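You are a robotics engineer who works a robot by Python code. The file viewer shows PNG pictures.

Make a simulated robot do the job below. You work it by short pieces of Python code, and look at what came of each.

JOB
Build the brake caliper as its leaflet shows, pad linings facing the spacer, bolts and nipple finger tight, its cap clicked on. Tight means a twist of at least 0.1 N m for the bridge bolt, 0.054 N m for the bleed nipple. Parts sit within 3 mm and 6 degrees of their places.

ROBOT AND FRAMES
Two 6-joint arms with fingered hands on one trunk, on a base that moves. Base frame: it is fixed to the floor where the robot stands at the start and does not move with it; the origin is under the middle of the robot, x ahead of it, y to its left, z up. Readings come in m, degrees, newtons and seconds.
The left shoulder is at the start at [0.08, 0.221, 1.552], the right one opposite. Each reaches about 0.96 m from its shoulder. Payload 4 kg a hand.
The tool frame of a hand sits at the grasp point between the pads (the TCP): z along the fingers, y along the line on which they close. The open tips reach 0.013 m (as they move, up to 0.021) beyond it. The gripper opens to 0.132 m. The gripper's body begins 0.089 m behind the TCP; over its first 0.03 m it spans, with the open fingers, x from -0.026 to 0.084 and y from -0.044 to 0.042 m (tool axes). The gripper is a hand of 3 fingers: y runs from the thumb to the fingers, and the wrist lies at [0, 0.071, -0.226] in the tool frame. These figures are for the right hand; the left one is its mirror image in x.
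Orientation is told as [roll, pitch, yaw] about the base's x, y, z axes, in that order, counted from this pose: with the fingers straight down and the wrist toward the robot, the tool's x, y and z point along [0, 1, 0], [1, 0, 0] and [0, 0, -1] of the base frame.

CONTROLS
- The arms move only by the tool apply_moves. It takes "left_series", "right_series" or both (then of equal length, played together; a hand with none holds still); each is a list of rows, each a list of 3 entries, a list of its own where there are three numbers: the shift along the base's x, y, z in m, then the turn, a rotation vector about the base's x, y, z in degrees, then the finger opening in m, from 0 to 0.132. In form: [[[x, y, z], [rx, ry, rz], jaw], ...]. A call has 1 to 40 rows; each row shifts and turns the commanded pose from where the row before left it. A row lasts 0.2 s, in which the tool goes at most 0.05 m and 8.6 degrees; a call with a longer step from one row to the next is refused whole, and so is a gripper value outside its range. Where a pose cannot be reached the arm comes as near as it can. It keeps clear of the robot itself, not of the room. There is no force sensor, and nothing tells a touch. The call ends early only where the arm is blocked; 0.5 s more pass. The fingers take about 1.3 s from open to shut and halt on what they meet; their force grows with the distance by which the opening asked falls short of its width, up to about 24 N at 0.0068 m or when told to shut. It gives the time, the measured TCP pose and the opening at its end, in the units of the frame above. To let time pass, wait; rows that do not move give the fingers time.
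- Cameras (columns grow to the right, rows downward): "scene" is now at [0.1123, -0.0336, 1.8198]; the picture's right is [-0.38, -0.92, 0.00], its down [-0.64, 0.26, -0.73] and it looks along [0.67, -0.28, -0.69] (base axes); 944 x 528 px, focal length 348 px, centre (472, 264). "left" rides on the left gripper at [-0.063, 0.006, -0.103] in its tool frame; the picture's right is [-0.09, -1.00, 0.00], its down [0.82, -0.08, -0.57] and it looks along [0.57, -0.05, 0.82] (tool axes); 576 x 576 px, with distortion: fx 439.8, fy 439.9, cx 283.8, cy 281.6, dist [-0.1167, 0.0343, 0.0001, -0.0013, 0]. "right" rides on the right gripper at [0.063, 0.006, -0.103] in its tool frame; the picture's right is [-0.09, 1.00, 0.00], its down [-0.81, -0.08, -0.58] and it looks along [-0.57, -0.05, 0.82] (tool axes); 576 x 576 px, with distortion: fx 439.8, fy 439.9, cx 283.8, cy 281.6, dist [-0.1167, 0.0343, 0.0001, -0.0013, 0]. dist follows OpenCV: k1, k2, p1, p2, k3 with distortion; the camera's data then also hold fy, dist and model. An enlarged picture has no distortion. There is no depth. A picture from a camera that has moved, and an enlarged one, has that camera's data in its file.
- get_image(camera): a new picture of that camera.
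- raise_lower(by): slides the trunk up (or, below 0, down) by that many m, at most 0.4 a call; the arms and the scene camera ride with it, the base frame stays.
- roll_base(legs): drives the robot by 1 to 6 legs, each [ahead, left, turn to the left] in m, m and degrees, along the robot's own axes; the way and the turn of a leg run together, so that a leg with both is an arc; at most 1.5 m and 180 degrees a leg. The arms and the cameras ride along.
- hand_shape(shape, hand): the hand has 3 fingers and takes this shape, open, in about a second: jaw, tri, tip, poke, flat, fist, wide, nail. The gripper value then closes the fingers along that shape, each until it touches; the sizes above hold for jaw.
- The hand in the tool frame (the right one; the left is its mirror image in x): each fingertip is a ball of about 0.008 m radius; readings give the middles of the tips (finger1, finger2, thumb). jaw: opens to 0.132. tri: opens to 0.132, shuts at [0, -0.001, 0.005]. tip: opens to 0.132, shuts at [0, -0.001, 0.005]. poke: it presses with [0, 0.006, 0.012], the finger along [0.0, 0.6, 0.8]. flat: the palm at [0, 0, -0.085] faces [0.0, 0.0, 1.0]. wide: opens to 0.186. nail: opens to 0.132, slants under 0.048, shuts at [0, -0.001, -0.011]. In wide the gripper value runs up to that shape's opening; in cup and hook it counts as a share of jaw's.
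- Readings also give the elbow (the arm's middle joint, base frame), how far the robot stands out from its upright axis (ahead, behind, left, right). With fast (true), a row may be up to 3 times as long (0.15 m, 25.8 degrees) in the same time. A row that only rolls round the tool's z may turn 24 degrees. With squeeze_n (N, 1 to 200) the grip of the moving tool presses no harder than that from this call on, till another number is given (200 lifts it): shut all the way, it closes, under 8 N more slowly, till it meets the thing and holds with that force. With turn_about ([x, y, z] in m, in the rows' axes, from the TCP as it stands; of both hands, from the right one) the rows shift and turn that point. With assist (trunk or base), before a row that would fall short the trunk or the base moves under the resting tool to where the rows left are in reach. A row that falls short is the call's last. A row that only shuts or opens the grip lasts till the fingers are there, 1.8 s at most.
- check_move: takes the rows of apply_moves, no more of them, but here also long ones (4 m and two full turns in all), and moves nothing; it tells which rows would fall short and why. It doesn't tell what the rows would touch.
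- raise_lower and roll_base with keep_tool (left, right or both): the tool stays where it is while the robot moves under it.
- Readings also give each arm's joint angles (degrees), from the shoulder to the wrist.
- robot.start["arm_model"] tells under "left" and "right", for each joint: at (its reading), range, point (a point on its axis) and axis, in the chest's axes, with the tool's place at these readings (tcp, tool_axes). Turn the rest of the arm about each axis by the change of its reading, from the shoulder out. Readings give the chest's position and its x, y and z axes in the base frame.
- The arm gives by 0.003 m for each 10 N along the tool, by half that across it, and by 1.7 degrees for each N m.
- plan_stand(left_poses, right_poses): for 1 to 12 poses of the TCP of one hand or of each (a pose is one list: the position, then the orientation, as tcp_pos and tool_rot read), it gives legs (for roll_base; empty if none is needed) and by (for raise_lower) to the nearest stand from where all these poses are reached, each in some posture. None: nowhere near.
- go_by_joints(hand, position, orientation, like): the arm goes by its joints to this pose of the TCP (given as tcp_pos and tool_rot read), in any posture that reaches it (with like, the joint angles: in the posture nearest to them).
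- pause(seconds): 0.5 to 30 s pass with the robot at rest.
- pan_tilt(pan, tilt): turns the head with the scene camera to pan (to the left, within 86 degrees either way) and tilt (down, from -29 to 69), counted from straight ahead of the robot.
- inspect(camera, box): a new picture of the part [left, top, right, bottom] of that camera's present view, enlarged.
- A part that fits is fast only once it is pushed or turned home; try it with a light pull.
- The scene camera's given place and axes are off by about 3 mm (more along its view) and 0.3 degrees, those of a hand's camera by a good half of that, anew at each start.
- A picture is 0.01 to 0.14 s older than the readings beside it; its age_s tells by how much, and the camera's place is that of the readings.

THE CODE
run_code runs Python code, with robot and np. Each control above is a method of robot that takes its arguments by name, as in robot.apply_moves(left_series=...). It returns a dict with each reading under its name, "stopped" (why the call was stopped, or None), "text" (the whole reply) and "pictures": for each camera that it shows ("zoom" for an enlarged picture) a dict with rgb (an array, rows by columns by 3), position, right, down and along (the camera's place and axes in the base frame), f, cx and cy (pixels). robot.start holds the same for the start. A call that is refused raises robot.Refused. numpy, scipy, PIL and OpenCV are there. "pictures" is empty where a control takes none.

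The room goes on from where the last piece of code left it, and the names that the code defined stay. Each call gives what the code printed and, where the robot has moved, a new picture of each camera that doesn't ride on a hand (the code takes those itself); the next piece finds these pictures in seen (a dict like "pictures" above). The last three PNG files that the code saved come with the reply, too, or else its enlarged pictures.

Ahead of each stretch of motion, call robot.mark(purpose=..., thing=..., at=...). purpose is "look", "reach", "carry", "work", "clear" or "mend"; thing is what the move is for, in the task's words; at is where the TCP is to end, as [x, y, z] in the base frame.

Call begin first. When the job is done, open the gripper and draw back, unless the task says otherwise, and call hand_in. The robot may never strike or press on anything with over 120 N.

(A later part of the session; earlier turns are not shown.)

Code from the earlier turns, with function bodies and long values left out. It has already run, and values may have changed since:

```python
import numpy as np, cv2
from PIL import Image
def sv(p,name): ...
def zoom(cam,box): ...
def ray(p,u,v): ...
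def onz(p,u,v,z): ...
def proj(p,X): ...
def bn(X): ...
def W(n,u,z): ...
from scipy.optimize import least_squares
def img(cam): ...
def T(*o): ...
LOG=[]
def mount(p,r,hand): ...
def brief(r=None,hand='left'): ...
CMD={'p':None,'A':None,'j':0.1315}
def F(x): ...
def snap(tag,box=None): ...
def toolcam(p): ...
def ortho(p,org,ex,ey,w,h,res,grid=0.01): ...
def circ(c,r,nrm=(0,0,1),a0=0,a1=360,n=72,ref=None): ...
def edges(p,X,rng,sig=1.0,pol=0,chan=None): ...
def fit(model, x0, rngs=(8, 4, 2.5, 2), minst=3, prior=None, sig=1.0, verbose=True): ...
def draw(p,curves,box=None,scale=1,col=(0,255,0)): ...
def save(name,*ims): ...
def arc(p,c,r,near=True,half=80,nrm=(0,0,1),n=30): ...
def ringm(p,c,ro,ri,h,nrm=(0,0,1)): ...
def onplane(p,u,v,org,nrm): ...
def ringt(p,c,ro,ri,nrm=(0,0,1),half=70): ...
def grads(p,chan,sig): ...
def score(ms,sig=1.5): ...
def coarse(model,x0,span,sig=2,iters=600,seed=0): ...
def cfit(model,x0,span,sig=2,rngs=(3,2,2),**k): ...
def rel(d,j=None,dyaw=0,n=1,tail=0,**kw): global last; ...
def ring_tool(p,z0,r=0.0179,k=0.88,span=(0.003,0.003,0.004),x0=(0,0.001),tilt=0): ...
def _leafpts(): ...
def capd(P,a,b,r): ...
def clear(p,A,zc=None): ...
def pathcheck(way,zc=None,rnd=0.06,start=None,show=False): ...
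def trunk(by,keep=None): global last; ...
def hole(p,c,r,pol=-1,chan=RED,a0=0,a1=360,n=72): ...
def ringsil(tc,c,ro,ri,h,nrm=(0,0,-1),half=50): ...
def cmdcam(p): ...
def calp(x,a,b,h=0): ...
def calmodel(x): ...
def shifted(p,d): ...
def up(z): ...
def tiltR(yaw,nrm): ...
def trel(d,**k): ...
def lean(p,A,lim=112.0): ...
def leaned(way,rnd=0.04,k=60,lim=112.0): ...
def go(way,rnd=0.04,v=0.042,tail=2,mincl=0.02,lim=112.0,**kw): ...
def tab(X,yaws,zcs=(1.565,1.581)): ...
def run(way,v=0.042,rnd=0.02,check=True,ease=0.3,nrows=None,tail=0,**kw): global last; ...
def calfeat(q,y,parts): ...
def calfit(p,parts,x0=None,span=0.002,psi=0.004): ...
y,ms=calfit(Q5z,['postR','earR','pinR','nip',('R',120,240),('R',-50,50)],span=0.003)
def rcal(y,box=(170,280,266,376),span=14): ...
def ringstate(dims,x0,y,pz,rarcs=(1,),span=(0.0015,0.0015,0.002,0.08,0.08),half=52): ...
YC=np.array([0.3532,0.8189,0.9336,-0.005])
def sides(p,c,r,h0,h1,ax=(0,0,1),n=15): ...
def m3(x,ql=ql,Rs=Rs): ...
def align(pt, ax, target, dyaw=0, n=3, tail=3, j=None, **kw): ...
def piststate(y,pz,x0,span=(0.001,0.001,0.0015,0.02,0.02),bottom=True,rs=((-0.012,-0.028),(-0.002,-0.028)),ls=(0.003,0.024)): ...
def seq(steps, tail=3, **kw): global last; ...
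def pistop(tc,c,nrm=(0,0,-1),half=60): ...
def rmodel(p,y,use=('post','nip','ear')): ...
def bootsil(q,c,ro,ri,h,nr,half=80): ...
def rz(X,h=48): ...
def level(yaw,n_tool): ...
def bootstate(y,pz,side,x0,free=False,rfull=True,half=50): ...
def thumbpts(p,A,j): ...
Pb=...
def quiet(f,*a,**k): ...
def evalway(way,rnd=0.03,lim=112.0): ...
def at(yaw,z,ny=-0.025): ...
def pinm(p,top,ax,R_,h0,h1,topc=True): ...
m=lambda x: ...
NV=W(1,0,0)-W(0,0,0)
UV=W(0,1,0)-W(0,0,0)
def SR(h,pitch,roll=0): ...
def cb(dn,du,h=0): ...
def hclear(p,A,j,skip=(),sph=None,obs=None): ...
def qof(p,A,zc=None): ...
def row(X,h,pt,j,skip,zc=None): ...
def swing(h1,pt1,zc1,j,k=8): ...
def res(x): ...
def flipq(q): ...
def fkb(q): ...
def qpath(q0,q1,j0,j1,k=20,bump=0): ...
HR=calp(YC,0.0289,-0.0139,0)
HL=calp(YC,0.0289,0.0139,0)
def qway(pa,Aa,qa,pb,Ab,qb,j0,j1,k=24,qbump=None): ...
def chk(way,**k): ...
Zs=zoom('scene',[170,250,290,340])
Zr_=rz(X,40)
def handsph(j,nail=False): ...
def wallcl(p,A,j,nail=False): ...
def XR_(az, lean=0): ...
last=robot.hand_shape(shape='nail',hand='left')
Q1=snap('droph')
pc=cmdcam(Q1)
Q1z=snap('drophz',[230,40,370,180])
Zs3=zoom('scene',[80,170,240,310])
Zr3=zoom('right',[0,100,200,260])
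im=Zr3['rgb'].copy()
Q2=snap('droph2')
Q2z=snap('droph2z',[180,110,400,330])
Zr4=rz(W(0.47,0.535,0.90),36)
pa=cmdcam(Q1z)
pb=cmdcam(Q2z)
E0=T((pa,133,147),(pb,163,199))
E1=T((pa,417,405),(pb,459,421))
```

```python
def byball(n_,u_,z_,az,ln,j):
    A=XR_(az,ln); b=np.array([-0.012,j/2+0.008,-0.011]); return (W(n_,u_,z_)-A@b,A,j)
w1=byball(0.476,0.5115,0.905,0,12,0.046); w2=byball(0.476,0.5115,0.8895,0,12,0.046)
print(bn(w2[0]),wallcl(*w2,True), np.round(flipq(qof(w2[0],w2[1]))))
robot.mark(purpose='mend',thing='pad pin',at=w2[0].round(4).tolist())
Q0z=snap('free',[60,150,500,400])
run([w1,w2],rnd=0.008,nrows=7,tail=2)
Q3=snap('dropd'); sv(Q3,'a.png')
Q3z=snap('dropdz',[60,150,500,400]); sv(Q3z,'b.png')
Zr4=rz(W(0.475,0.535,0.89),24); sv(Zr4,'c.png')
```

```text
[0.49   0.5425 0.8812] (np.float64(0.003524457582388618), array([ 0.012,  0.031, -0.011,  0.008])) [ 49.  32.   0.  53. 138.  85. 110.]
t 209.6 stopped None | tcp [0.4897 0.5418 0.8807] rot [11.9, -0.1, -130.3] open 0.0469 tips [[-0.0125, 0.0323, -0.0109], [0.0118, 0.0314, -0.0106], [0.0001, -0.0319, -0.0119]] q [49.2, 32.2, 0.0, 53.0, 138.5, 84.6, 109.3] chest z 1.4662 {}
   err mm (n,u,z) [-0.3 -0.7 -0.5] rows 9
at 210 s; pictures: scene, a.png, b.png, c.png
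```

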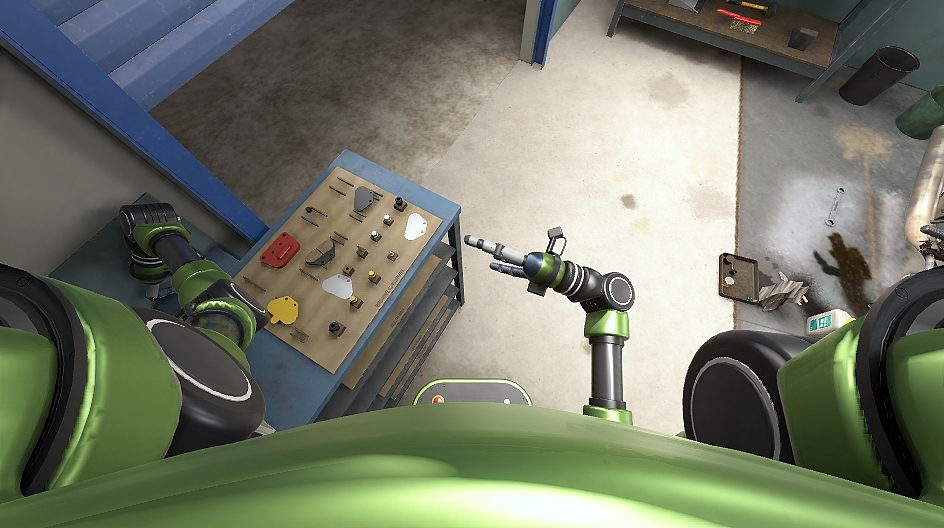

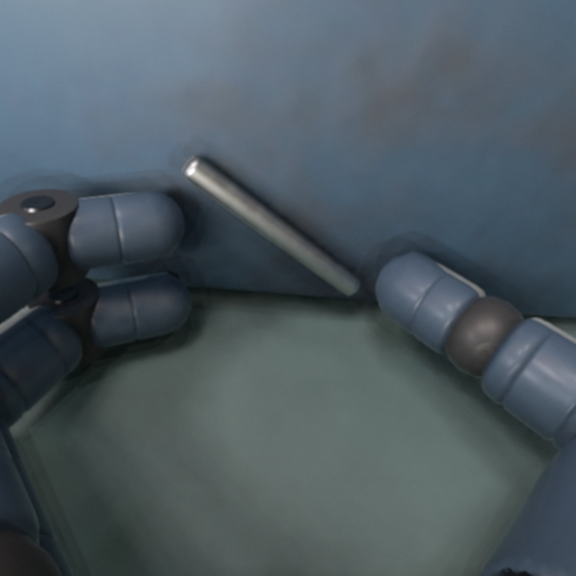

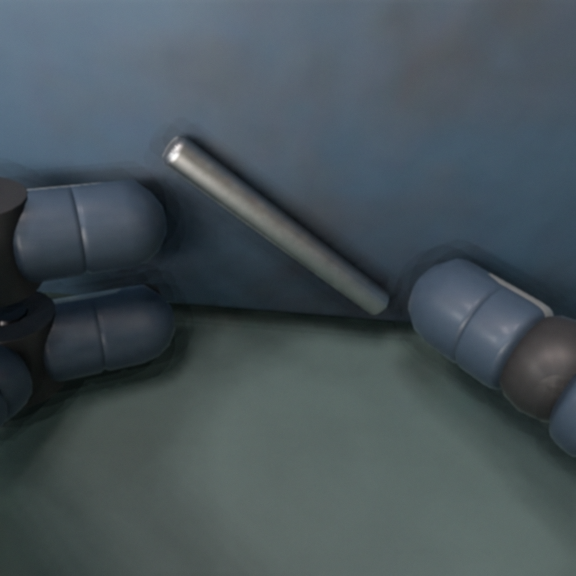

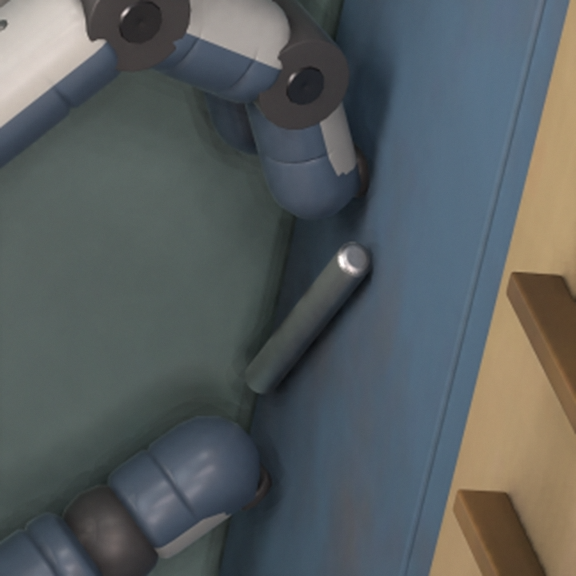

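```python
pb=cmdcam(Q3z)
print('front',T((pb,175,149),(Zr4,353,259))); print('back',T((pb,380,303),(Zr4,259,383)))
print('ball',T((pb,117,229),(Zr4,316,172))); print('thumb',T((pb,453,303),(Zr4,213,464)))
print('3view',T((pa,133,147),(cmdcam(Q2z),163,199),(pb,175,149)), T((pa,417,405),(cmdcam(Q2z),459,421),(pb,380,303)))
print('model',bn(CMD['p']+CMD['A']@[-0.012,0.031,-0.011]),bn(CMD['p']+CMD['A']@[0,-0.032,-0.012]))
save('a.png',Q0z['rgb'][150:400],Q3z['rgb'][150:400])
```

```text
front (array([0.4634, 0.5205, 0.8863]), array([0.1, 0.1]))
back (array([0.4969, 0.5635, 0.8866]), array([0.5, 0.5]))
ball (array([0.4761, 0.5111, 0.8923]), array([1.2, 1.2]))
thumb (array([0.487 , 0.5749, 0.8948]), array([0.1, 0.1]))
3view (array([0.4638, 0.52  , 0.8853]), array([0.2, 0.5, 0.4])) (array([0.4985, 0.5633, 0.8853]), array([0.3, 0.6, 0.3]))
model [0.476  0.5115 0.8895] [0.4875 0.5745 0.893 ]
at 210 s; pictures: a.png
```

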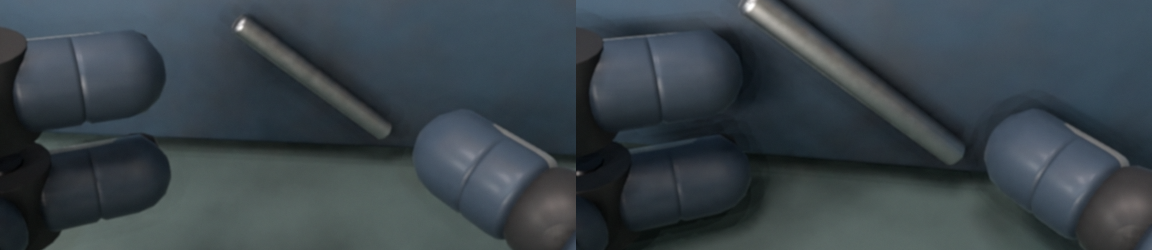

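```python
ws=[byball(0.4735,0.520,0.8893,0,11,0.040),byball(0.467,0.526,0.8893,0,10,0.033),byball(0.461,0.533,0.8893,0,8,0.026)]
print([round(wallcl(*w,True)[0],4) for w in ws])
run(ws,rnd=0.003,nrows=8,tail=2)
Q3z=snap('sweep',[100,100,460,400]); sv(Q3z,'b.png')
Zr4=rz(W(0.475,0.535,0.89),24); sv(Zr4,'c.png')
```

```text
[np.float64(0.0059), np.float64(0.0124), np.float64(0.0182)]
t 211.8 stopped None | tcp [0.473  0.5531 0.8812] rot [7.9, 0.0, -130.3] open 0.0261 tips [[-0.0123, 0.0212, -0.0112], [0.0121, 0.0203, -0.0113], [-0.0002, -0.0208, -0.0129]] q [50.3, 31.4, 0.0, 54.7, 139.2, 87.4, 105.4] chest z 1.4662 {}
   err mm (n,u,z) [-1.4 -0.9  1.1] rows 10
at 212 s; pictures: scene, b.png, c.png
```

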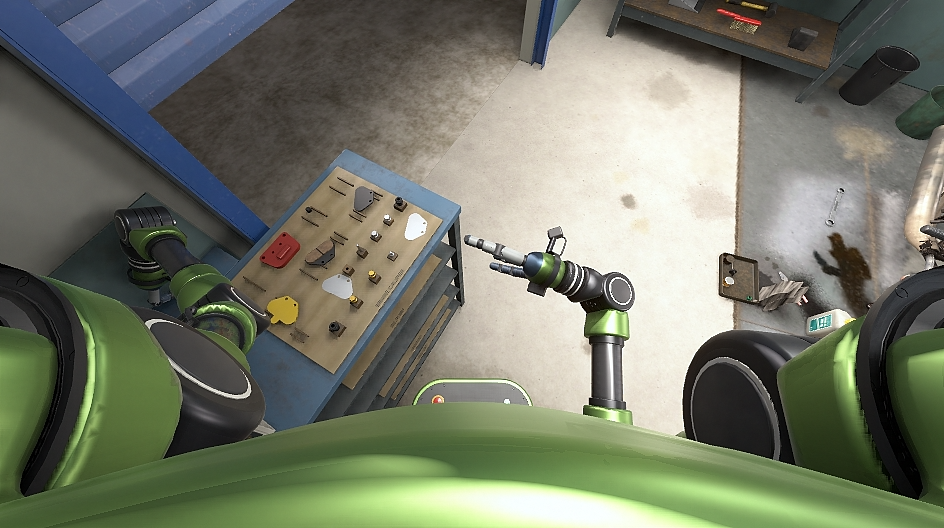

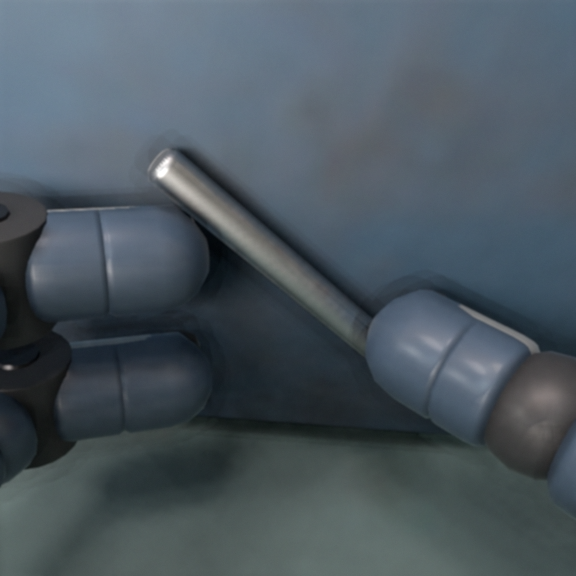

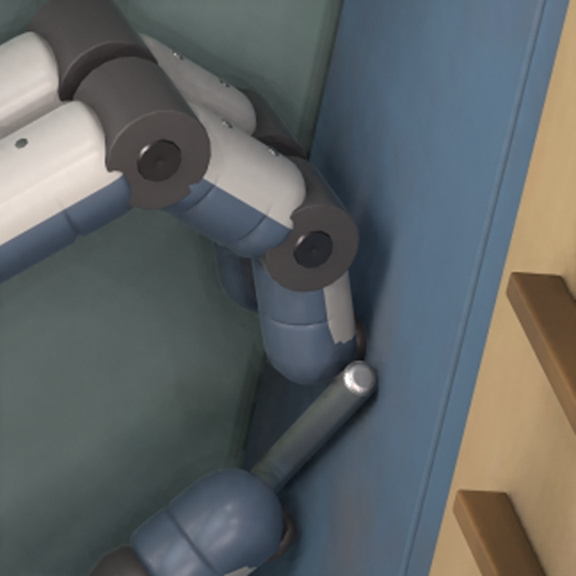

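```python
pb=cmdcam(Q3z)
a=bn(onz(pb,163,163,0.8853)); b=bn(onz(pb,365,333,0.8853)); d=(b-a)/np.linalg.norm(b-a); print(a,b,np.degrees(np.arctan2(d[1],d[0])),'back',a+0.0555*d)
print(T((pb,163,163),(Zr4,359,378)))
for t in last['left_fingertips']: print(bn(CMD['p']+CMD['A']@t))
```

```text
[0.4498 0.5336 0.8853] [0.4794 0.5678 0.8853] 49.13692693543693 back [0.4861 0.5756 0.8853]
(array([0.449 , 0.5341, 0.886 ]), array([0.5, 0.5]))
[0.4607 0.5328 0.8895]
[0.4848 0.5337 0.893 ]
[0.4724 0.5748 0.8928]
at 212 s; pictures: none, as the robot has not moved
```

```python
ws=[byball(0.457,0.538,0.8890,0,6,0.018),byball(0.453,0.543,0.8888,0,4,0.011)]
print([round(wallcl(*w,True)[0],4) for w in ws])
run(ws,rnd=0.003,nrows=6,tail=2,squeeze_n=5)
Q3z=snap('sweep2',[100,100,460,400]); sv(Q3z,'b.png')
Zr4=rz(W(0.475,0.545,0.89),24); sv(Zr4,'c.png')
```

```text
[np.float64(0.021), np.float64(0.0207)]
t 214.2 stopped None | tcp [0.4649 0.5556 0.8796] rot [4.0, -0.1, -130.3] open 0.0115 tips [[-0.0118, 0.0132, -0.012], [0.0122, 0.0123, -0.0121], [0.0005, -0.0135, -0.0124]] q [50.7, 32.7, 0.0, 52.5, 140.2, 89.3, 103.1] chest z 1.4662 {}
   err mm (n,u,z) [-0.8 -0.9  0.9] rows 8
at 214 s; pictures: scene, b.png, c.png
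```

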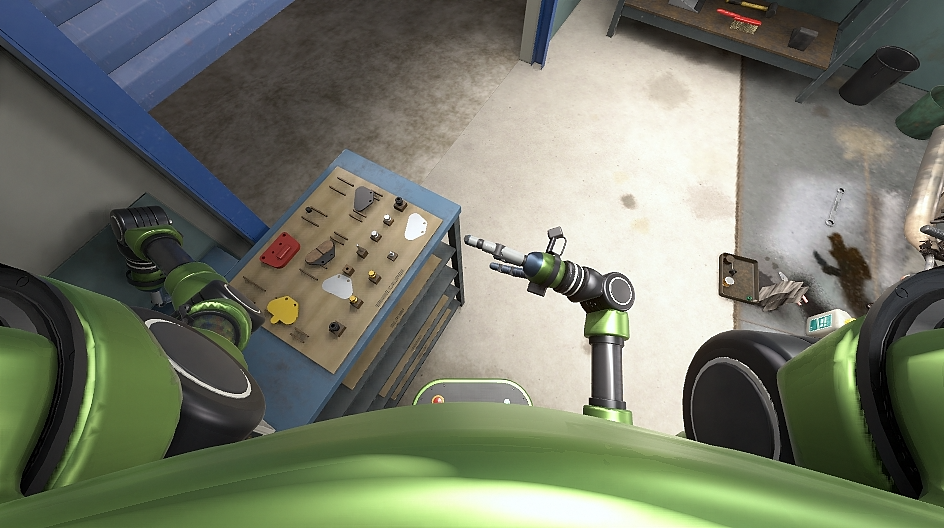

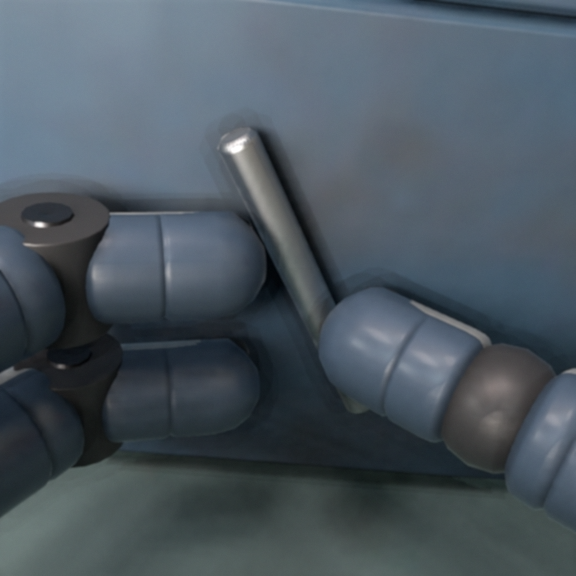

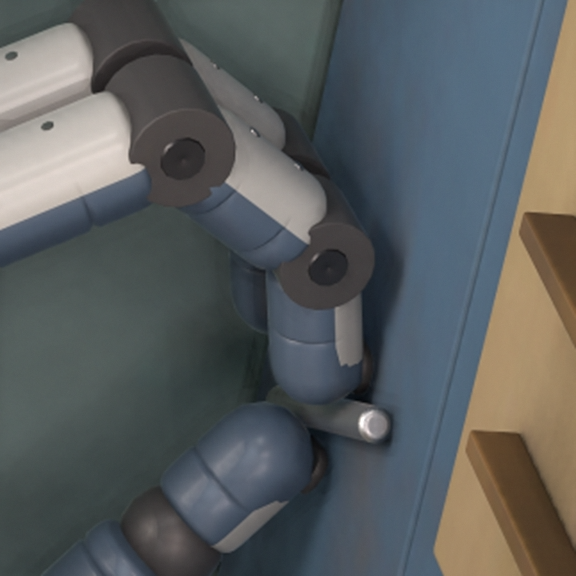

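```python
pb=cmdcam(Q3z)
a=bn(onz(pb,237,141,0.8853)); b=bn(onz(pb,360,402,0.8853)); d=(b-a)/np.linalg.norm(b-a); print(a,b,np.degrees(np.arctan2(d[1],d[0])),'back',a+0.0555*d)
print(T((pb,237,141),(Zr4,374,425)))
for t in last['left_fingertips']: print(bn(CMD['p']+CMD['A']@t))
for az,ln in((0,0),(0,2),(8,2),(15,2)):
    print(az,ln,wallcl(W(0.452,0.555,0.878),XR_(az,ln),0.012,True)[0])
```

```text
[0.4376 0.5459 0.8853] [0.4865 0.5712 0.8853] 27.332768692110378 back [0.4869 0.5714 0.8853]
(array([0.437 , 0.5465, 0.8857]), array([0.7, 0.7]))
[0.4531 0.5433 0.8898]
[0.4771 0.5442 0.8916]
[0.4654 0.57   0.8911]
0 0 0.018999999999999906
0 2 0.026887286254765053
8 2 0.017012015501587374
15 2 0.008522328307900784
at 214 s; pictures: none, as the robot has not moved
```

```python
A=XR_(8,1.5); p=W(0.4535,0.5545,0.8770)
run([(p,A,0.017)],nrows=3,tail=1)
rel([0,0,0],j=0.0,n=1,tail=2,squeeze_n=5)
Q3z=snap('pinnail',[100,100,460,400]); sv(Q3z,'b.png')
Zr4=rz(W(0.46,0.55,0.89),20); sv(Zr4,'c.png')
```

```text
t 215.5 stopped None | tcp [0.4531 0.552  0.8777] rot [1.5, 0.1, -122.6] open 0.0167 tips [[-0.0123, 0.0159, -0.0107], [0.0118, 0.0157, -0.0109], [-0.0005, -0.017, -0.0118]] q [50.5, 34.9, 0.0, 48.7, 141.5, 95.0, 108.7] chest z 1.4662 {}
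   err mm (n,u,z) [-0.4 -2.5  0.7] rows 4
t 217.2 stopped None | tcp [0.4525 0.5533 0.878 ] rot [1.5, -0.3, -122.4] open 0.0 tips [[-0.0117, 0.0073, -0.0107], [0.0122, 0.0069, -0.011], [-0.0003, -0.0064, -0.013]] q [50.7, 34.6, 0.0, 49.2, 141.9, 95.0, 108.5] chest z 1.4662 {}
   err mm [-1.  -1.2  1. ]
at 217 s; pictures: scene, b.png, c.png
```

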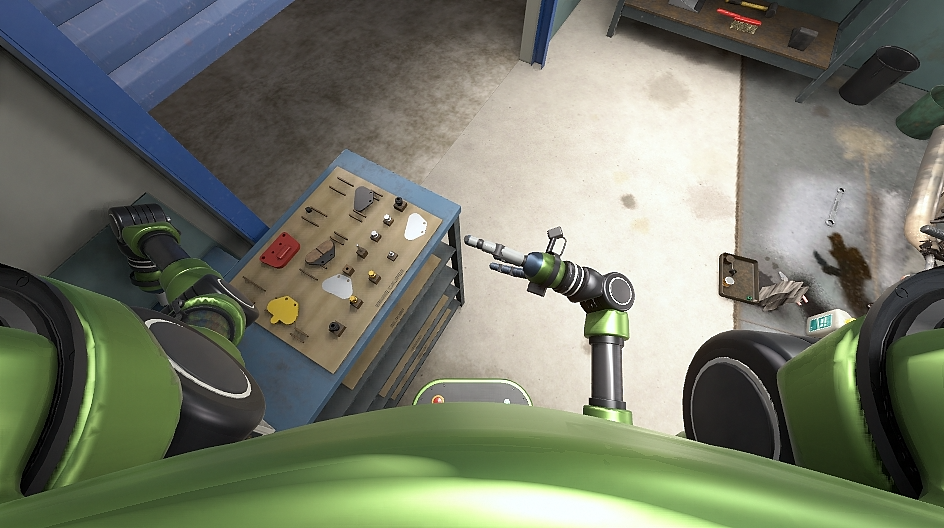

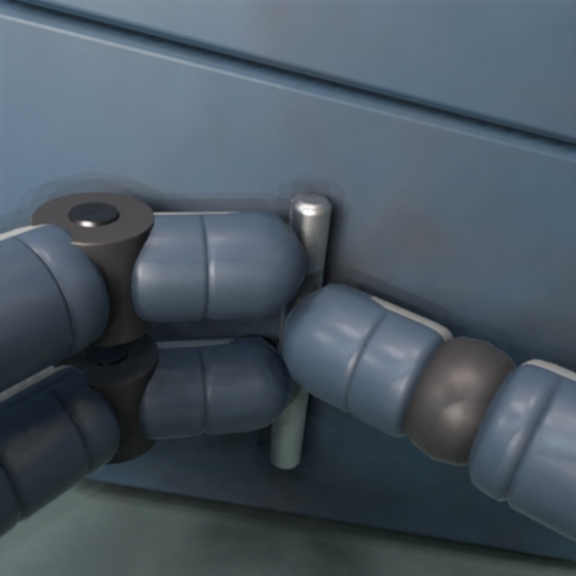

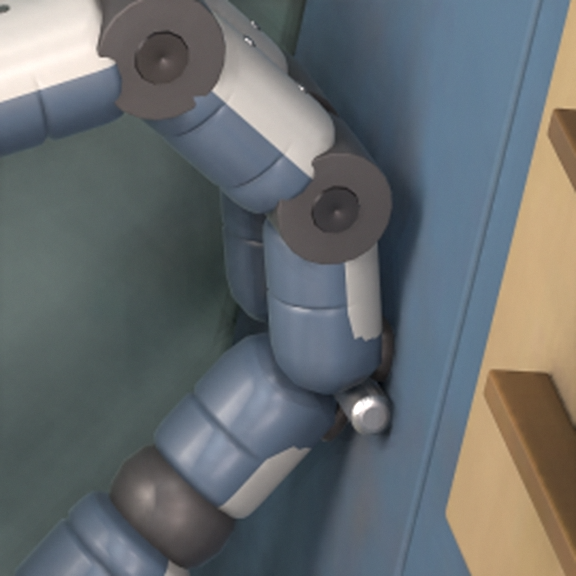

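```python
rel([0,0,0.008],n=1,tail=2)
Q4z=snap('pinnail2',[100,100,460,400]); sv(Q4z,'b.png')
Zr4=rz(W(0.46,0.55,0.89),20); sv(Zr4,'c.png')
```

```text
t 218.0 stopped None | tcp [0.4522 0.5529 0.885 ] rot [1.6, -0.3, -122.5] open 0.0 tips [[-0.0117, 0.0073, -0.0107], [0.0122, 0.0069, -0.011], [-0.0002, -0.008, -0.0129]] q [50.7, 34.1, 0.0, 51.2, 141.8, 96.2, 107.5] chest z 1.4662 {}
   err mm [-1.3 -1.6  0. ]
at 218 s; pictures: scene, b.png, c.png
```

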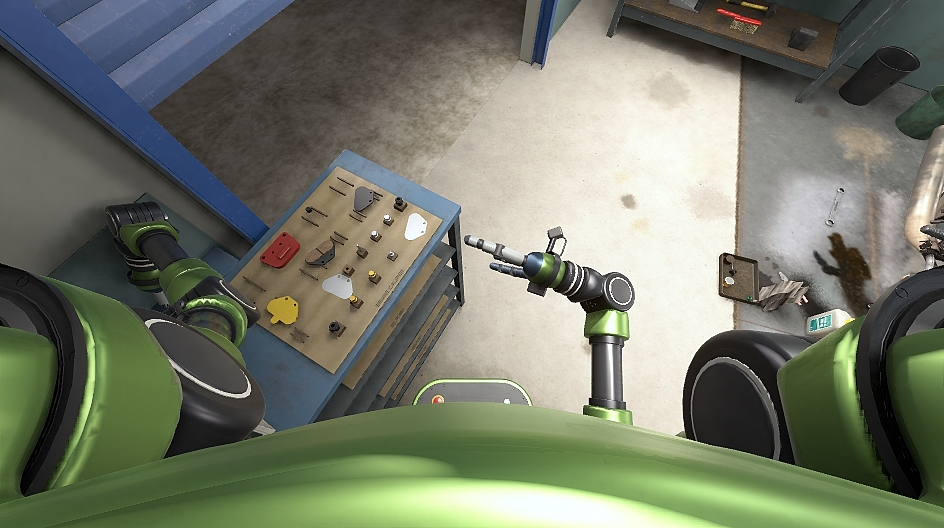

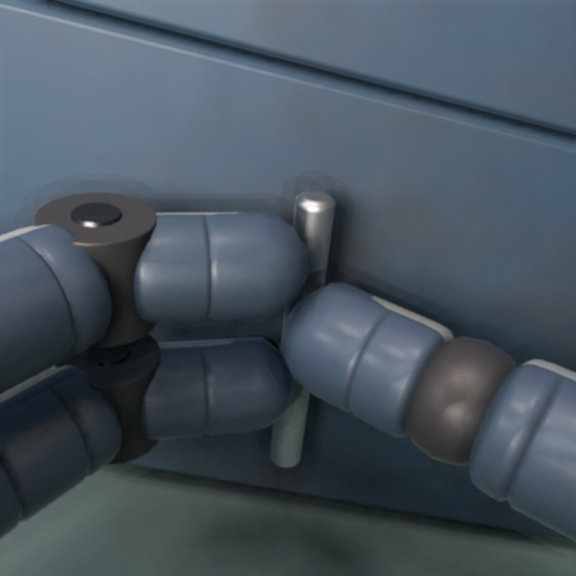

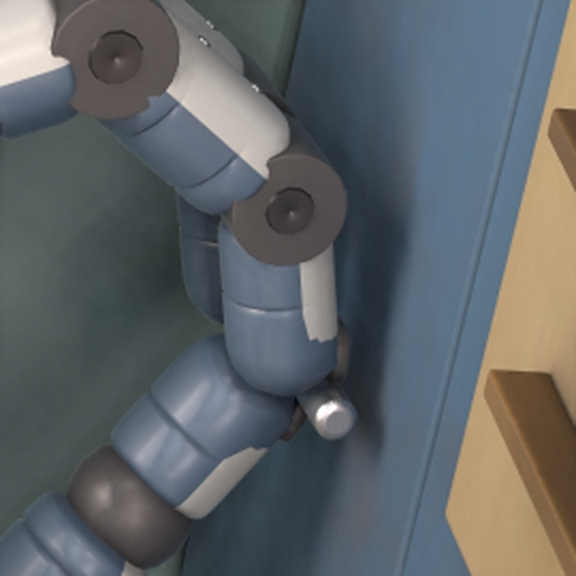

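```python
tc=toolcam(Q4z)
def tl(X): return CMD['A'].T@(X-CMD['p'])
pb=cmdcam(Q4z); a=T((pb,314,202),(Zr4,332,416)); print(a, tl(W(*a[0])))
for z_ in(-0.008,-0.007,-0.006,-0.005):
    a=onplane(tc,314,202,np.array([0,0,z_]),np.array([0,0,1.])); b=onplane(tc,286,459,np.array([0,0,z_]),np.array([0,0,1.])); print(z_,a,b,np.linalg.norm(a-b))
def pinsph(): return np.array([[x,0,-0.007,0.003] for x in np.linspace(-0.017,0.037,10)])
A1=SR(104,0); p1=HR+[0,0,0.082]+0.007*A1[:,2]
pA=CMD['p']+[0,0,0.03]-0.01*NV
qa=flipq(qof(pA,CMD['A'])); qb=flipq(qof(p1,A1)); print(qa,qb)
wy=[(pA,CMD['A'],0.0)]+qway(pA,CMD['A'],qa,p1,A1,qb,0,0,k=14,qbump=[0,0,0,8,0,0,0])
for p,A,j in wy:
    cl=clear(p,A); print(np.round(bn(p),3),'wall %.3f'%wallcl(p,A,j,True)[0],'cl %.3f D %.3f'%(cl['cl'],cl['D']),[(k,round(v*1000)) for k,v in hclear(p,A,j,sph=np.r_[handsph(j,True),pinsph()],skip=('mat',))[:2]],'pin end',np.round(bn(p+A@[0.039,0,-0.007]),3))
```

```text
(array([0.4345, 0.5537, 0.8909]), array([0.6, 0.6])) [-0.0188 -0.0018 -0.0064]
-0.008 [-0.0194 -0.0014 -0.008 ] [ 0.0344 -0.0019 -0.008 ] 0.05373973584811995
-0.007 [-0.019  -0.0014 -0.007 ] [ 0.0354 -0.0019 -0.007 ] 0.05430780916575336
-0.006 [-0.0185 -0.0015 -0.006 ] [ 0.0364 -0.002  -0.006 ] 0.05487588248338677
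-0.005 [-0.0181 -0.0016 -0.005 ] [ 0.0374 -0.0021 -0.005 ] 0.055443955801020184
[ 50.1091  31.4843   0.      60.5497 140.9026 101.8444 103.6192] [59.115  18.4675  0.     59.7247 84.4759 65.3459 12.9972]
[0.444 0.555 0.915] wall 0.024 cl 0.094 D 0.658 [('cal', 149), ('postR', 159)] pin end [0.482 0.56  0.923]
[0.444 0.575 0.921] wall 0.027 cl 0.093 D 0.653 [('cal', 137), ('postR', 144)] pin end [0.483 0.576 0.928]
[0.444 0.596 0.927] wall 0.031 cl 0.091 D 0.649 [('cal', 127), ('postR', 129)] pin end [0.483 0.593 0.934]
[0.442 0.618 0.934] wall 0.033 cl 0.090 D 0.645 [('postR', 117), ('cal', 119)] pin end [0.481 0.611 0.939]
[0.439 0.64  0.942] wall 0.029 cl 0.090 D 0.641 [('postR', 106), ('cal', 109)] pin end [0.477 0.63  0.944]
[0.434 0.663 0.949] wall 0.027 cl 0.089 D 0.638 [('postR', 94), ('cal', 96)] pin end [0.471 0.649 0.948]
[0.428 0.686 0.957] wall 0.026 cl 0.089 D 0.637 [('cal', 78), ('postR', 79)] pin end [0.463 0.669 0.952]
[0.42  0.708 0.965] wall 0.025 cl 0.085 D 0.636 [('postR', 60), ('cal', 64)] pin end [0.454 0.69  0.955]
[0.412 0.729 0.973] wall 0.026 cl 0.082 D 0.637 [('postR', 43), ('cal', 55)] pin end [0.443 0.71  0.958]
[0.404 0.749 0.98 ] wall 0.028 cl 0.079 D 0.639 [('postR', 31), ('cal', 47)] pin end [0.432 0.73  0.96 ]
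[0.396 0.767 0.988] wall 0.030 cl 0.076 D 0.642 [('postR', 19), ('cal', 37)] pin end [0.42  0.748 0.963]
[0.389 0.782 0.996] wall 0.035 cl 0.073 D 0.646 [('postR', 8), ('cal', 31)] pin end [0.409 0.766 0.965]
[0.384 0.795 1.003] wall 0.040 cl 0.070 D 0.650 [('postR', 1), ('cal', 34)] pin end [0.398 0.781 0.969]
[0.381 0.805 1.01 ] wall 0.047 cl 0.067 D 0.655 [('postR', 6), ('pisR', 35)] pin end [0.389 0.794 0.972]
[0.38  0.812 1.016] wall 0.055 cl 0.064 D 0.660 [('postR', 17), ('pisR', 37)] pin end [0.382 0.805 0.977]
at 218 s; pictures: none, as the robot has not moved
```

```python
PINT=np.array([0.037,-0.0018,-0.006])
A1=SR(104,0); p1=HR+[0,0,0.056]-A1@PINT
qb=flipq(qof(p1,A1))
wy=[(pA,CMD['A'],0.0)]+qway(pA,CMD['A'],qa,p1,A1,qb,0,0,k=16,qbump=[0,0,0,12,0,0,0])
print(min(wallcl(p,A,j,True)[0] for p,A,j in wy),min(hclear(p,A,j,sph=np.r_[handsph(j,True),pinsph()],skip=('mat',))[0][1] for p,A,j in wy),min(clear(p,A)['cl'] for p,A,j in wy))
robot.mark(purpose='carry',thing='pad pin',at=(HR+[0,0,-0.005]-A1@PINT).round(4).tolist())
run(wy,rnd=0.01,nrows=24,tail=2)
P9=snap('pin1hov'); sv(P9,'a.png')
P9z=snap('pin1hovz',[170,200,430,500]); sv(P9z,'b.png')
R9=rz(HR+[0,0,0.045],48); sv(R9,'c.png')
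```

```text
0.023342735440453122 0.019951821824997888 0.06466111654908732
t 223.3 stopped None | tcp [0.3788 0.8099 1.0268] rot [-90.0, -0.2, 153.6] open 0.0 tips [[-0.0119, 0.0057, -0.0104], [0.0119, 0.0066, -0.0113], [-0.0002, -0.008, -0.0129]] q [59.5, 17.7, 0.0, 63.0, 85.7, 65.2, 10.3] chest z 1.4667 {}
   err mm (n,u,z) [-0.  -0.4  0.2] rows 26
at 223 s; pictures: scene, a.png, b.png, c.png
```

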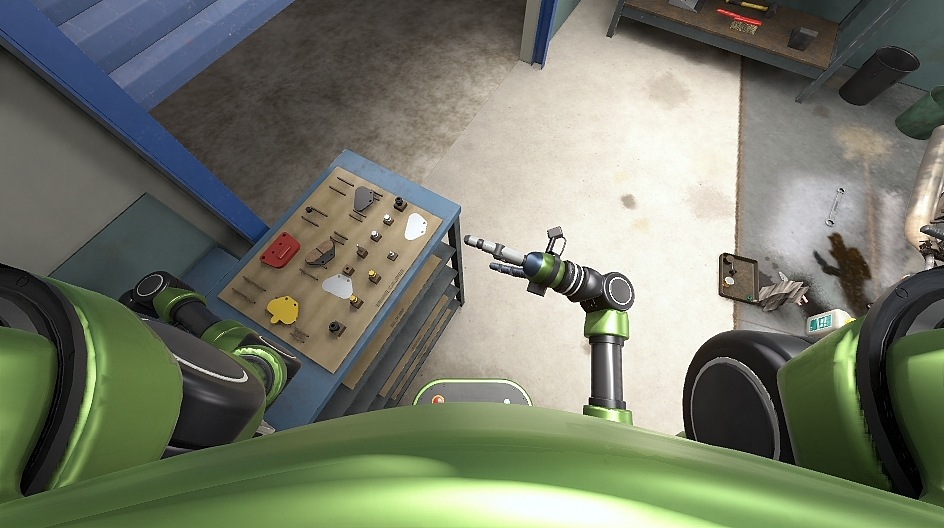

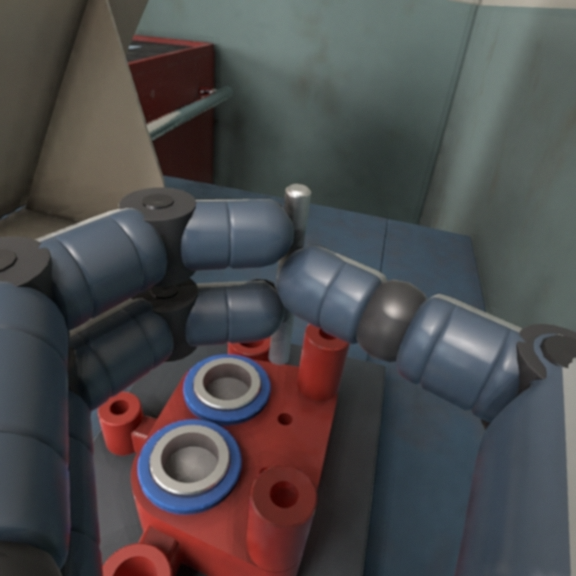

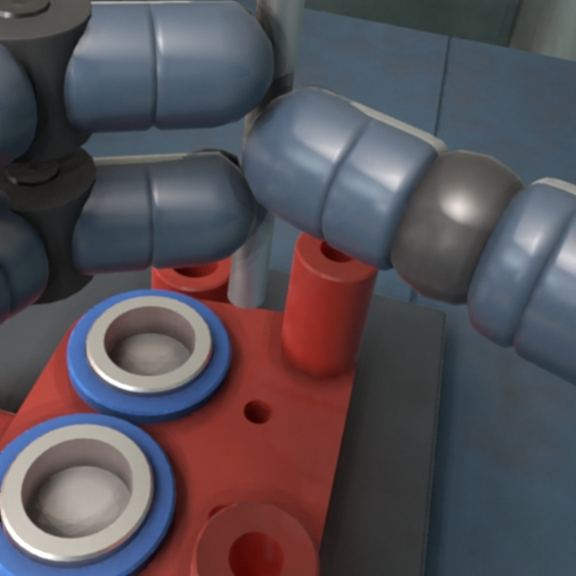

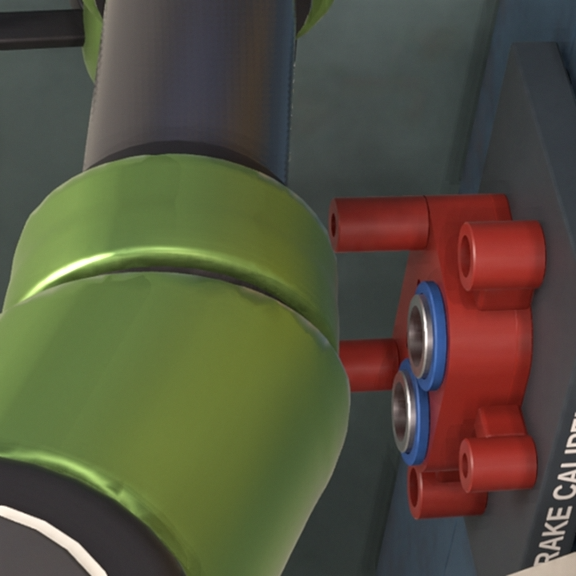

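```python
Pc1=snap('cal_s',[90,310,370,576]); 
y=calfit(cmdcam(Pc1),['R','L','pinL','postR','postoR','nip'],YC,span=0.005); print(y)
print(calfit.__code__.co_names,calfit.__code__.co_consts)
Pt=snap('pin_t',[250,170,346,266]); Pb=snap('pin_b',[235,295,331,391]); save('b.png',Pt['rgb'],Pb['rgb'])
old=[l for l in LOG if l['tag']=='pin1hov'][-2]; print('leaflet foot',bn(onz(cmdcam(old),191,143,0.886)),bn(onz(cmdcam(old),240,99,0.886)))
```

```text
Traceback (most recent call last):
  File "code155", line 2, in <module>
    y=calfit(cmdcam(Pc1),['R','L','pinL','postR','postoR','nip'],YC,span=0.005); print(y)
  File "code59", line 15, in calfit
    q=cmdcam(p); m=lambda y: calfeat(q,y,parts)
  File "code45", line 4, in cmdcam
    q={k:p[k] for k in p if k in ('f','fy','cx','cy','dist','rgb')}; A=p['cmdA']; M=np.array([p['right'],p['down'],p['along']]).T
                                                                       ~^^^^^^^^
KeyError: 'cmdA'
at 223 s; pictures: 554_zoom.png
```

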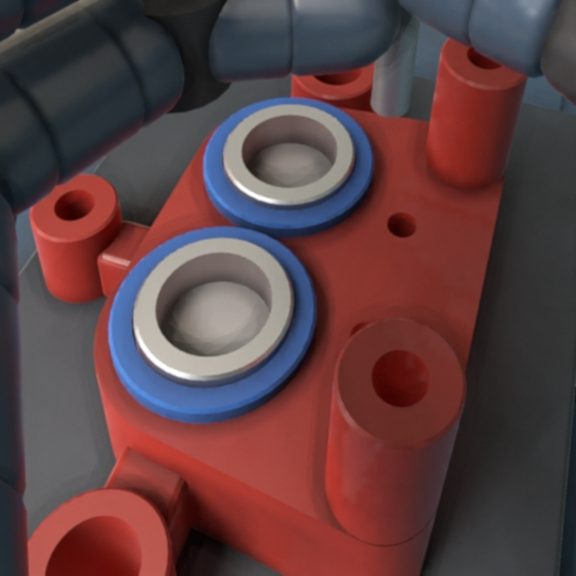

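```python
def ptfit(pic,obs,y0=None,psi=False):
    pc=cmdcam(pic); y0=np.array(YC if y0 is None else y0,float)
    def res(x):
        y=y0.copy(); y[:3]+=x[:3]
        if psi: y[3]+=x[3]
        return np.concatenate([np.ravel(proj(pc,calp(y,*k)))-np.array(uv) for k,uv in obs])
    s=least_squares(res,np.zeros(4 if psi else 3),x_scale=1e-3); y=y0.copy(); y[:len(s.x)]+=s.x
    print('ptfit',y.round(4),np.round(s.fun,1)); return y
y0=ptfit(Pc1,[((0.0289,0.0139,0),(402,224)),((0.0388,-0.0378,0.033),(400,378)),((-0.0438,0,-0.0059),(73,205)),((0,-0.0204,0.0067),(214,305)),((0,0.0204,0.0067),(289,152))])
y=calfit(Pc1,['pinL','postR','postoR','nip'],y0,span=0.001); print(y)
Pt=snap('pin_t',[250,170,346,266]); Pb=snap('pin_b',[235,295,331,391]); save('b.png',Pt['rgb'],Pb['rgb'])
old=[l for l in LOG if l['tag']=='pin1hov'][-2]; print('leaflet foot',bn(onz(cmdcam(old),191,143,0.886)),bn(onz(cmdcam(old),240,99,0.886)))
```

```text
.9303],
       [ 1.2198, -0.0016,  0.9303],
       [ 1.2192, -0.0022,  0.9303],
       [ 1.2188, -0.0028,  0.9303],
       [ 1.2185, -0.0036,  0.9303],
       [ 1.2184, -0.0044,  0.9303],
       [ 1.2185, -0.0051,  0.9303],
       [ 1.2188, -0.0059,  0.9303],
       [ 1.2193, -0.0065,  0.9303]]), -1, (1, 0, 0)), ({'f': 848.9, 'cx': 399.5, 'cy': -43.6, 'rgb': array([[[38, 47, 51],
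        [39, 48, 53],
        [40, 48, 53],
        ...,
        [78, 76, 76],
        [77, 76, 74],
        [78, 76, 75]],

       [[40, 49, 53],
        [38, 47, 52],
        [39, 47, 52],
        ...,
        [79, 77, 77],
        [79, 77, 76],
        [79, 77, 76]],

       [[39, 49, 53],
        [40, 49, 53],
        [39, 48, 53],
        ...,
        [80, 78, 77],
        [81, 79, 78],
        [80, 77, 76]],

       ...,

       [[35, 44, 51],
        [36, 46, 53],
        [35, 45, 52],
        ...,
        [29, 39, 46],
        [32, 43, 50],
        [32, 43, 51]],

       [[35, 45, 52],
        [36, 46, 53],
        [36, 46, 52],
        ...,
        [30, 40, 47],
        [33, 43, 50],
        [34, 43, 51]],

       [[35, 45, 52],
        [36, 46, 52],
        [35, 46, 51],
        ...,
        [30, 39, 46],
        [33, 42, 50],
        [33, 42, 50]]], shape=(576, 576, 3), dtype=uint8), 'position': array([ 1.1554, -0.1055,  1.0868]), 'right': array([ 0.893 , -0.441 ,  0.0905]), 'down': array([-0.1882, -0.5482, -0.8149]), 'along': array([ 0.4089,  0.7106, -0.5725])}, array([[ 1.1929, -0.0534,  0.9632],
       [ 1.1934, -0.0537,  0.9632],
       [ 1.194 , -0.0539,  0.9632],
       [ 1.1945, -0.0541,  0.9632],
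       [ 1.1951, -0.0541,  0.9632],
       [ 1.1957, -0.0541,  0.9632],
       [ 1.1963, -0.0541,  0.9632],
       [ 1.1968, -0.0539,  0.9632],
       [ 1.1974, -0.0536,  0.9632],
       [ 1.1979, -0.0533,  0.9632],
       [ 1.1983, -0.053 ,  0.9632],
       [ 1.1987, -0.0525,  0.9632],
       [ 1.199 , -0.052 ,  0.9632],
       [ 1.1993, -0.0515,  0.9632],
       [ 1.1995, -0.0509,  0.9632],
       [ 1.1996, -0.0503,  0.9632],
       [ 1.1996, -0.0498,  0.9632],
       [ 1.1995, -0.0492,  0.9632],
       [ 1.1994, -0.0486,  0.9632],
       [ 1.1992, -0.0481,  0.9632],
       [ 1.1989, -0.0475,  0.9632],
       [ 1.1985, -0.0471,  0.9632],
       [ 1.1981, -0.0467,  0.9632],
       [ 1.1976, -0.0463,  0.9632],
       [ 1.1971, -0.0461,  0.9632],
       [ 1.1965, -0.0459,  0.9632],
       [ 1.1959, -0.0457,  0.9632],
       [ 1.1954, -0.0457,  0.9632],
       [ 1.1948, -0.0457,  0.9632],
       [ 1.1942, -0.0459,  0.9632],
       [ 1.1936, -0.0461,  0.9632],
       [ 1.1931, -0.0464,  0.9632],
       [ 1.1926, -0.0467,  0.9632],
       [ 1.1922, -0.0471,  0.9632],
       [ 1.1919, -0.0476,  0.9632],
       [ 1.1916, -0.0481,  0.9632],
       [ 1.1913, -0.0486,  0.9632],
       [ 1.1912, -0.0492,  0.9632],
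       [ 1.1912, -0.0498,  0.9632],
       [ 1.1912, -0.0504,  0.9632],
       [ 1.1913, -0.051 ,  0.9632],
       [ 1.1915, -0.0515,  0.9632],
       [ 1.1917, -0.0521,  0.9632],
       [ 1.1921, -0.0525,  0.9632],
       [ 1.1925, -0.053 ,  0.9632]]), -1, (1, 0, 0)), ({'f': 848.9, 'cx': 399.5, 'cy': -43.6, 'rgb': array([[[38, 47, 51],
        [39, 48, 53],
        [40, 48, 53],
        ...,
        [78, 76, 76],
        [77, 76, 74],
        [78, 76, 75]],

       [[40, 49, 53],
        [38, 47, 52],
        [39, 47, 52],
        ...,
        [79, 77, 77],
        [79, 77, 76],
        [79, 77, 76]],

       [[39, 49, 53],
        [40, 49, 53],
        [39, 48, 53],
        ...,
        [80, 78, 77],
        [81, 79, 78],
        [80, 77, 76]],

       ...,

       [[35, 44, 51],
        [36, 46, 53],
        [35, 45, 52],
        ...,
        [29, 39, 46],
        [32, 43, 50],
        [32, 43, 51]],

       [[35, 45, 52],
        [36, 46, 53],
        [36, 46, 52],
        ...,
        [30, 40, 47],
        [33, 43, 50],
        [34, 43, 51]],

       [[35, 45, 52],
        [36, 46, 52],
        [35, 46, 51],
        ...,
        [30, 39, 46],
        [33, 42, 50],
        [33, 42, 50]]], shape=(576, 576, 3), dtype=uint8), 'position': array([ 1.1554, -0.1055,  1.0868]), 'right': array([ 0.893 , -0.441 ,  0.0905]), 'down': array([-0.1882, -0.5482, -0.8149]), 'along': array([ 0.4089,  0.7106, -0.5725])}, array([[ 1.1898, -0.0577,  0.9632],
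       [ 1.1909, -0.0584,  0.9632],
       [ 1.1922, -0.0589,  0.9632],
       [ 1.1934, -0.0593,  0.9632],
       [ 1.1948, -0.0595,  0.9632],
       [ 1.1961, -0.0594,  0.9632],
       [ 1.1974, -0.0593,  0.9632],
       [ 1.1987, -0.0589,  0.9632],
       [ 1.1999, -0.0583,  0.9632],
       [ 1.201 , -0.0576,  0.9632],
       [ 1.202 , -0.0568,  0.9632],
       [ 1.2029, -0.0558,  0.9632],
       [ 1.2037, -0.0547,  0.9632],
       [ 1.2042, -0.0535,  0.9632],
       [ 1.2047, -0.0522,  0.9632],
       [ 1.2049, -0.0509,  0.9632],
       [ 1.2049, -0.0495,  0.9632],
       [ 1.2048, -0.0482,  0.9632],
       [ 1.2044, -0.0469,  0.9632],
       [ 1.2039, -0.0457,  0.9632],
       [ 1.2033, -0.0445,  0.9632],
       [ 1.2024, -0.0435,  0.9632],
       [ 1.2015, -0.0426,  0.9632],
       [ 1.2004, -0.0418,  0.9632],
       [ 1.1992, -0.0412,  0.9632],
       [ 1.198 , -0.0407,  0.9632],
       [ 1.1967, -0.0405,  0.9632],
       [ 1.1953, -0.0404,  0.9632],
       [ 1.194 , -0.0405,  0.9632],
       [ 1.1927, -0.0408,  0.9632],
       [ 1.1914, -0.0412,  0.9632],
       [ 1.1903, -0.0419,  0.9632],
       [ 1.1892, -0.0426,  0.9632],
       [ 1.1882, -0.0436,  0.9632],
       [ 1.1874, -0.0446,  0.9632],
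       [ 1.1868, -0.0458,  0.9632],
       [ 1.1863, -0.047 ,  0.9632],
       [ 1.186 , -0.0483,  0.9632],
       [ 1.1858, -0.0496,  0.9632],
       [ 1.1859, -0.051 ,  0.9632],
       [ 1.1861, -0.0523,  0.9632],
       [ 1.1865, -0.0536,  0.9632],
       [ 1.1871, -0.0547,  0.9632],
       [ 1.1879, -0.0558,  0.9632],
       [ 1.1888, -0.0568,  0.9632]]), 0, None), ({'f': 848.9, 'cx': 399.5, 'cy': -43.6, 'rgb': array([[[38, 47, 51],
        [39, 48, 53],
        [40, 48, 53],
        ...,
        [78, 76, 76],
        [77, 76, 74],
        [78, 76, 75]],

       [[40, 49, 53],
        [38, 47, 52],
        [39, 47, 52],
        ...,
        [79, 77, 77],
        [79, 77, 76],
        [79, 77, 76]],

       [[39, 49, 53],
        [40, 49, 53],
        [39, 48, 53],
        ...,
        [80, 78, 77],
        [81, 79, 78],
        [80, 77, 76]],

       ...,

       [[35, 44, 51],
        [36, 46, 53],
        [35, 45, 52],
        ...,
        [29, 39, 46],
        [32, 43, 50],
        [32, 43, 51]],

       [[35, 45, 52],
        [36, 46, 53],
        [36, 46, 52],
        ...,
        [30, 40, 47],
        [33, 43, 50],
        [34, 43, 51]],

       [[35, 45, 52],
        [36, 46, 52],
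        [35, 46, 51],
        ...,
        [30, 39, 46],
        [33, 42, 50],
        [33, 42, 50]]], shape=(576, 576, 3), dtype=uint8), 'position': array([ 1.1554, -0.1055,  1.0868]), 'right': array([ 0.893 , -0.441 ,  0.0905]), 'down': array([-0.1882, -0.5482, -0.8149]), 'along': array([ 0.4089,  0.7106, -0.5725])}, array([[1.1576, 0.0284, 0.9244],
       [1.1586, 0.0285, 0.9244],
       [1.1596, 0.0289, 0.9244],
       [1.1605, 0.0295, 0.9244],
       [1.1612, 0.0302, 0.9244],
       [1.1617, 0.0311, 0.9244],
       [1.1619, 0.0321, 0.9244],
       [1.1619, 0.0332, 0.9244],
       [1.1617, 0.0342, 0.9244],
       [1.1613, 0.0351, 0.9244],
       [1.1606, 0.0359, 0.9244],
       [1.1597, 0.0365, 0.9244],
       [1.1588, 0.0368, 0.9244],
       [1.1578, 0.037 , 0.9244],
       [1.1567, 0.0369, 0.9244],
       [1.1558, 0.0365, 0.9244],
       [1.1549, 0.036 , 0.9244],
       [1.1542, 0.0352, 0.9244],
       [1.1537, 0.0343, 0.9244],
       [1.1534, 0.0333, 0.9244],
       [1.1534, 0.0323, 0.9244],
       [1.1537, 0.0313, 0.9244],
       [1.1541, 0.0303, 0.9244],
       [1.1548, 0.0295, 0.9244],
       [1.1556, 0.0289, 0.9244],
       [1.1566, 0.0286, 0.9244]]), -1, (1, 0, 0))])
leaflet foot [0.2459 1.0151 0.886 ] [0.2619 1.0957 0.886 ]
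at 223 s; pictures: b.png
```

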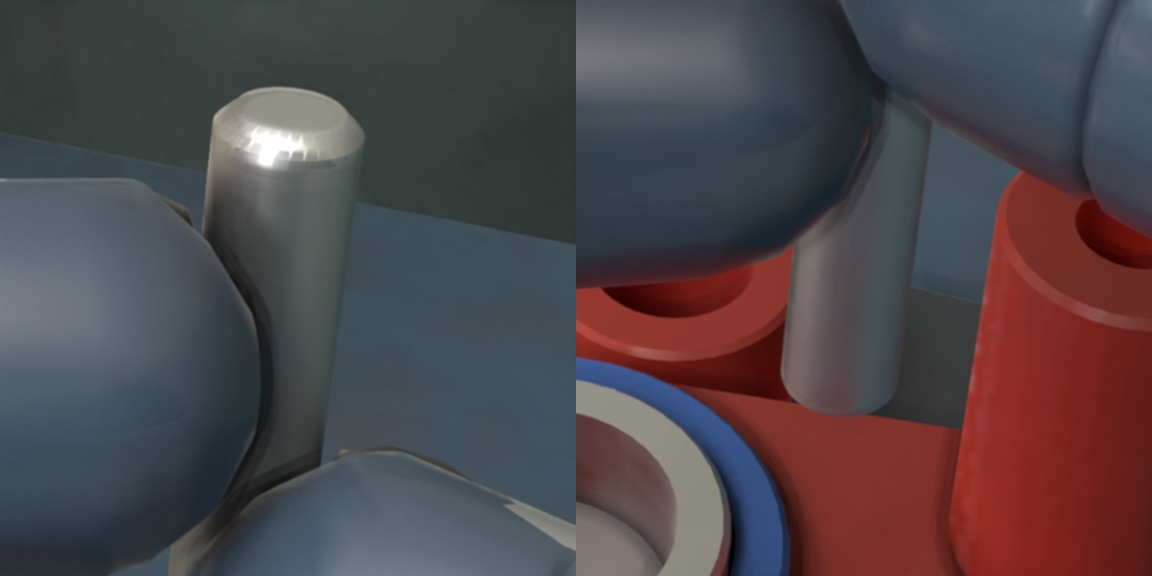

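```python
yy=y[0]; print(yy.round(4), bn(yy[:3]), y0.round(4))
def pinends(Pt,uvt,wt,Pb,uvb,wb,D=0.00595):
    out=[]
    for P_,uv,w in((Pt,uvt,wt),(Pb,uvb,wb)):
        tc=toolcam(P_); o,d=ray(tc,*uv) if isinstance(ray(tc,*uv),tuple) else (tc['position'],ray(tc,*uv))
        d=d/np.dot(d,tc['along']); out.append(np.array(o)+d*D*tc['f']/w)
    return out
a,b=pinends(Pt,(289,128),152,Pb,(264,374),117); print(a,b,np.linalg.norm(a-b))
for z_ in(-0.006,-0.005,-0.004,-0.003,-0.002):
    a=onplane(toolcam(Pt),289,128,np.array([0,0,z_]),np.array([0,0,1.])); b=onplane(toolcam(Pb),264,374,np.array([0,0,z_]),np.array([0,0,1.]))
    tc=toolcam(Pt); print(z_,a,b,round(np.linalg.norm(a-b),4),'D',152*np.dot(a-tc['position'],tc['along'])/tc['f'],117*np.dot(b-tc['position'],tc['along'])/tc['f'])
```

```text
[ 0.354   0.8156  0.9303 -0.0065] [-0.8093  0.8893  0.9303] [ 0.3541  0.8153  0.9305 -0.005 ]
[-0.0194 -0.0017 -0.0069] [ 0.0347 -0.0019 -0.0071] 0.054096661898468644
-0.006 [-0.019  -0.0018 -0.006 ] [ 0.0358 -0.002  -0.006 ] 0.0548 D 0.00600616203589974 0.006030795763807315
-0.005 [-0.0186 -0.0019 -0.005 ] [ 0.0368 -0.0021 -0.005 ] 0.0554 D 0.006068337626333484 0.0060932263617763365
-0.004 [-0.0181 -0.0019 -0.004 ] [ 0.0378 -0.0021 -0.004 ] 0.056 D 0.006130513216767229 0.006155656959745354
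-0.003 [-0.0177 -0.002  -0.003 ] [ 0.0388 -0.0022 -0.003 ] 0.0565 D 0.006192688807200975 0.006218087557714375
-0.002 [-0.0173 -0.0021 -0.002 ] [ 0.0398 -0.0023 -0.002 ] 0.0571 D 0.006254864397634719 0.006280518155683394
at 223 s; pictures: none, as the robot has not moved
```

```python
PINT=np.array([0.0365,-0.002,-0.0063]); YH=yy.copy()
HLc=calp(YH,0.0289,0.0139,0)
A1=SR(101,0); p1=HLc+[0,0,0.005]-A1@PINT
w0=(p1+[0,0,0.042],A1,0.0)
for dz in(0,-0.01,-0.013):
    p=p1+[0,0,dz]; print(clear(p,A1)['cl'],clear(p,A1)['D'],[(k,round(v*1000,1)) for k,v in hclear(p+[0,0,0.0033]+0.003*UV,A1,0,sph=handsph(0.012,True))[:4]])
run([w0,(p1,A1,0.0)],rnd=0.01,nrows=9,tail=2)
Pc2=snap('pin_h',[215,295,359,439]); sv(Pc2,'a.png')
Pc3=snap('cal_s2',[90,290,376,576]); sv(Pc3,'b.png')
R9=rz(HL+[0,0,0.02],30); sv(R9,'c.png')
```

```text
0.05056135899654062 0.6829495428229172 [('postL', 11.2), ('pisR', 11.9), ('pisL', 14.3), ('cal', 16.3)]
0.05052565954431786 0.69022565035258 [('pisR', 1.9), ('pisL', 4.4), ('cal', 7.7), ('postL', 9.2)]
0.050505589072696706 0.6924217353669547 [('pisR', -1.1), ('pisL', 1.5), ('cal', 4.7), ('postL', 9.2)]
t 225.6 stopped None | tcp [0.3789 0.8344 0.9731] rot [-90.2, -0.1, 150.6] open 0.0 tips [[-0.0119, 0.0057, -0.0104], [0.0119, 0.0066, -0.0113], [-0.0002, -0.008, -0.0129]] q [62.6, 19.6, 0.0, 50.3, 78.0, 60.8, 23.2] chest z 1.4667 {}
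   err mm (n,u,z) [-1.  -0.7  1.3] rows 11
at 226 s; pictures: scene, a.png, b.png, c.png
```

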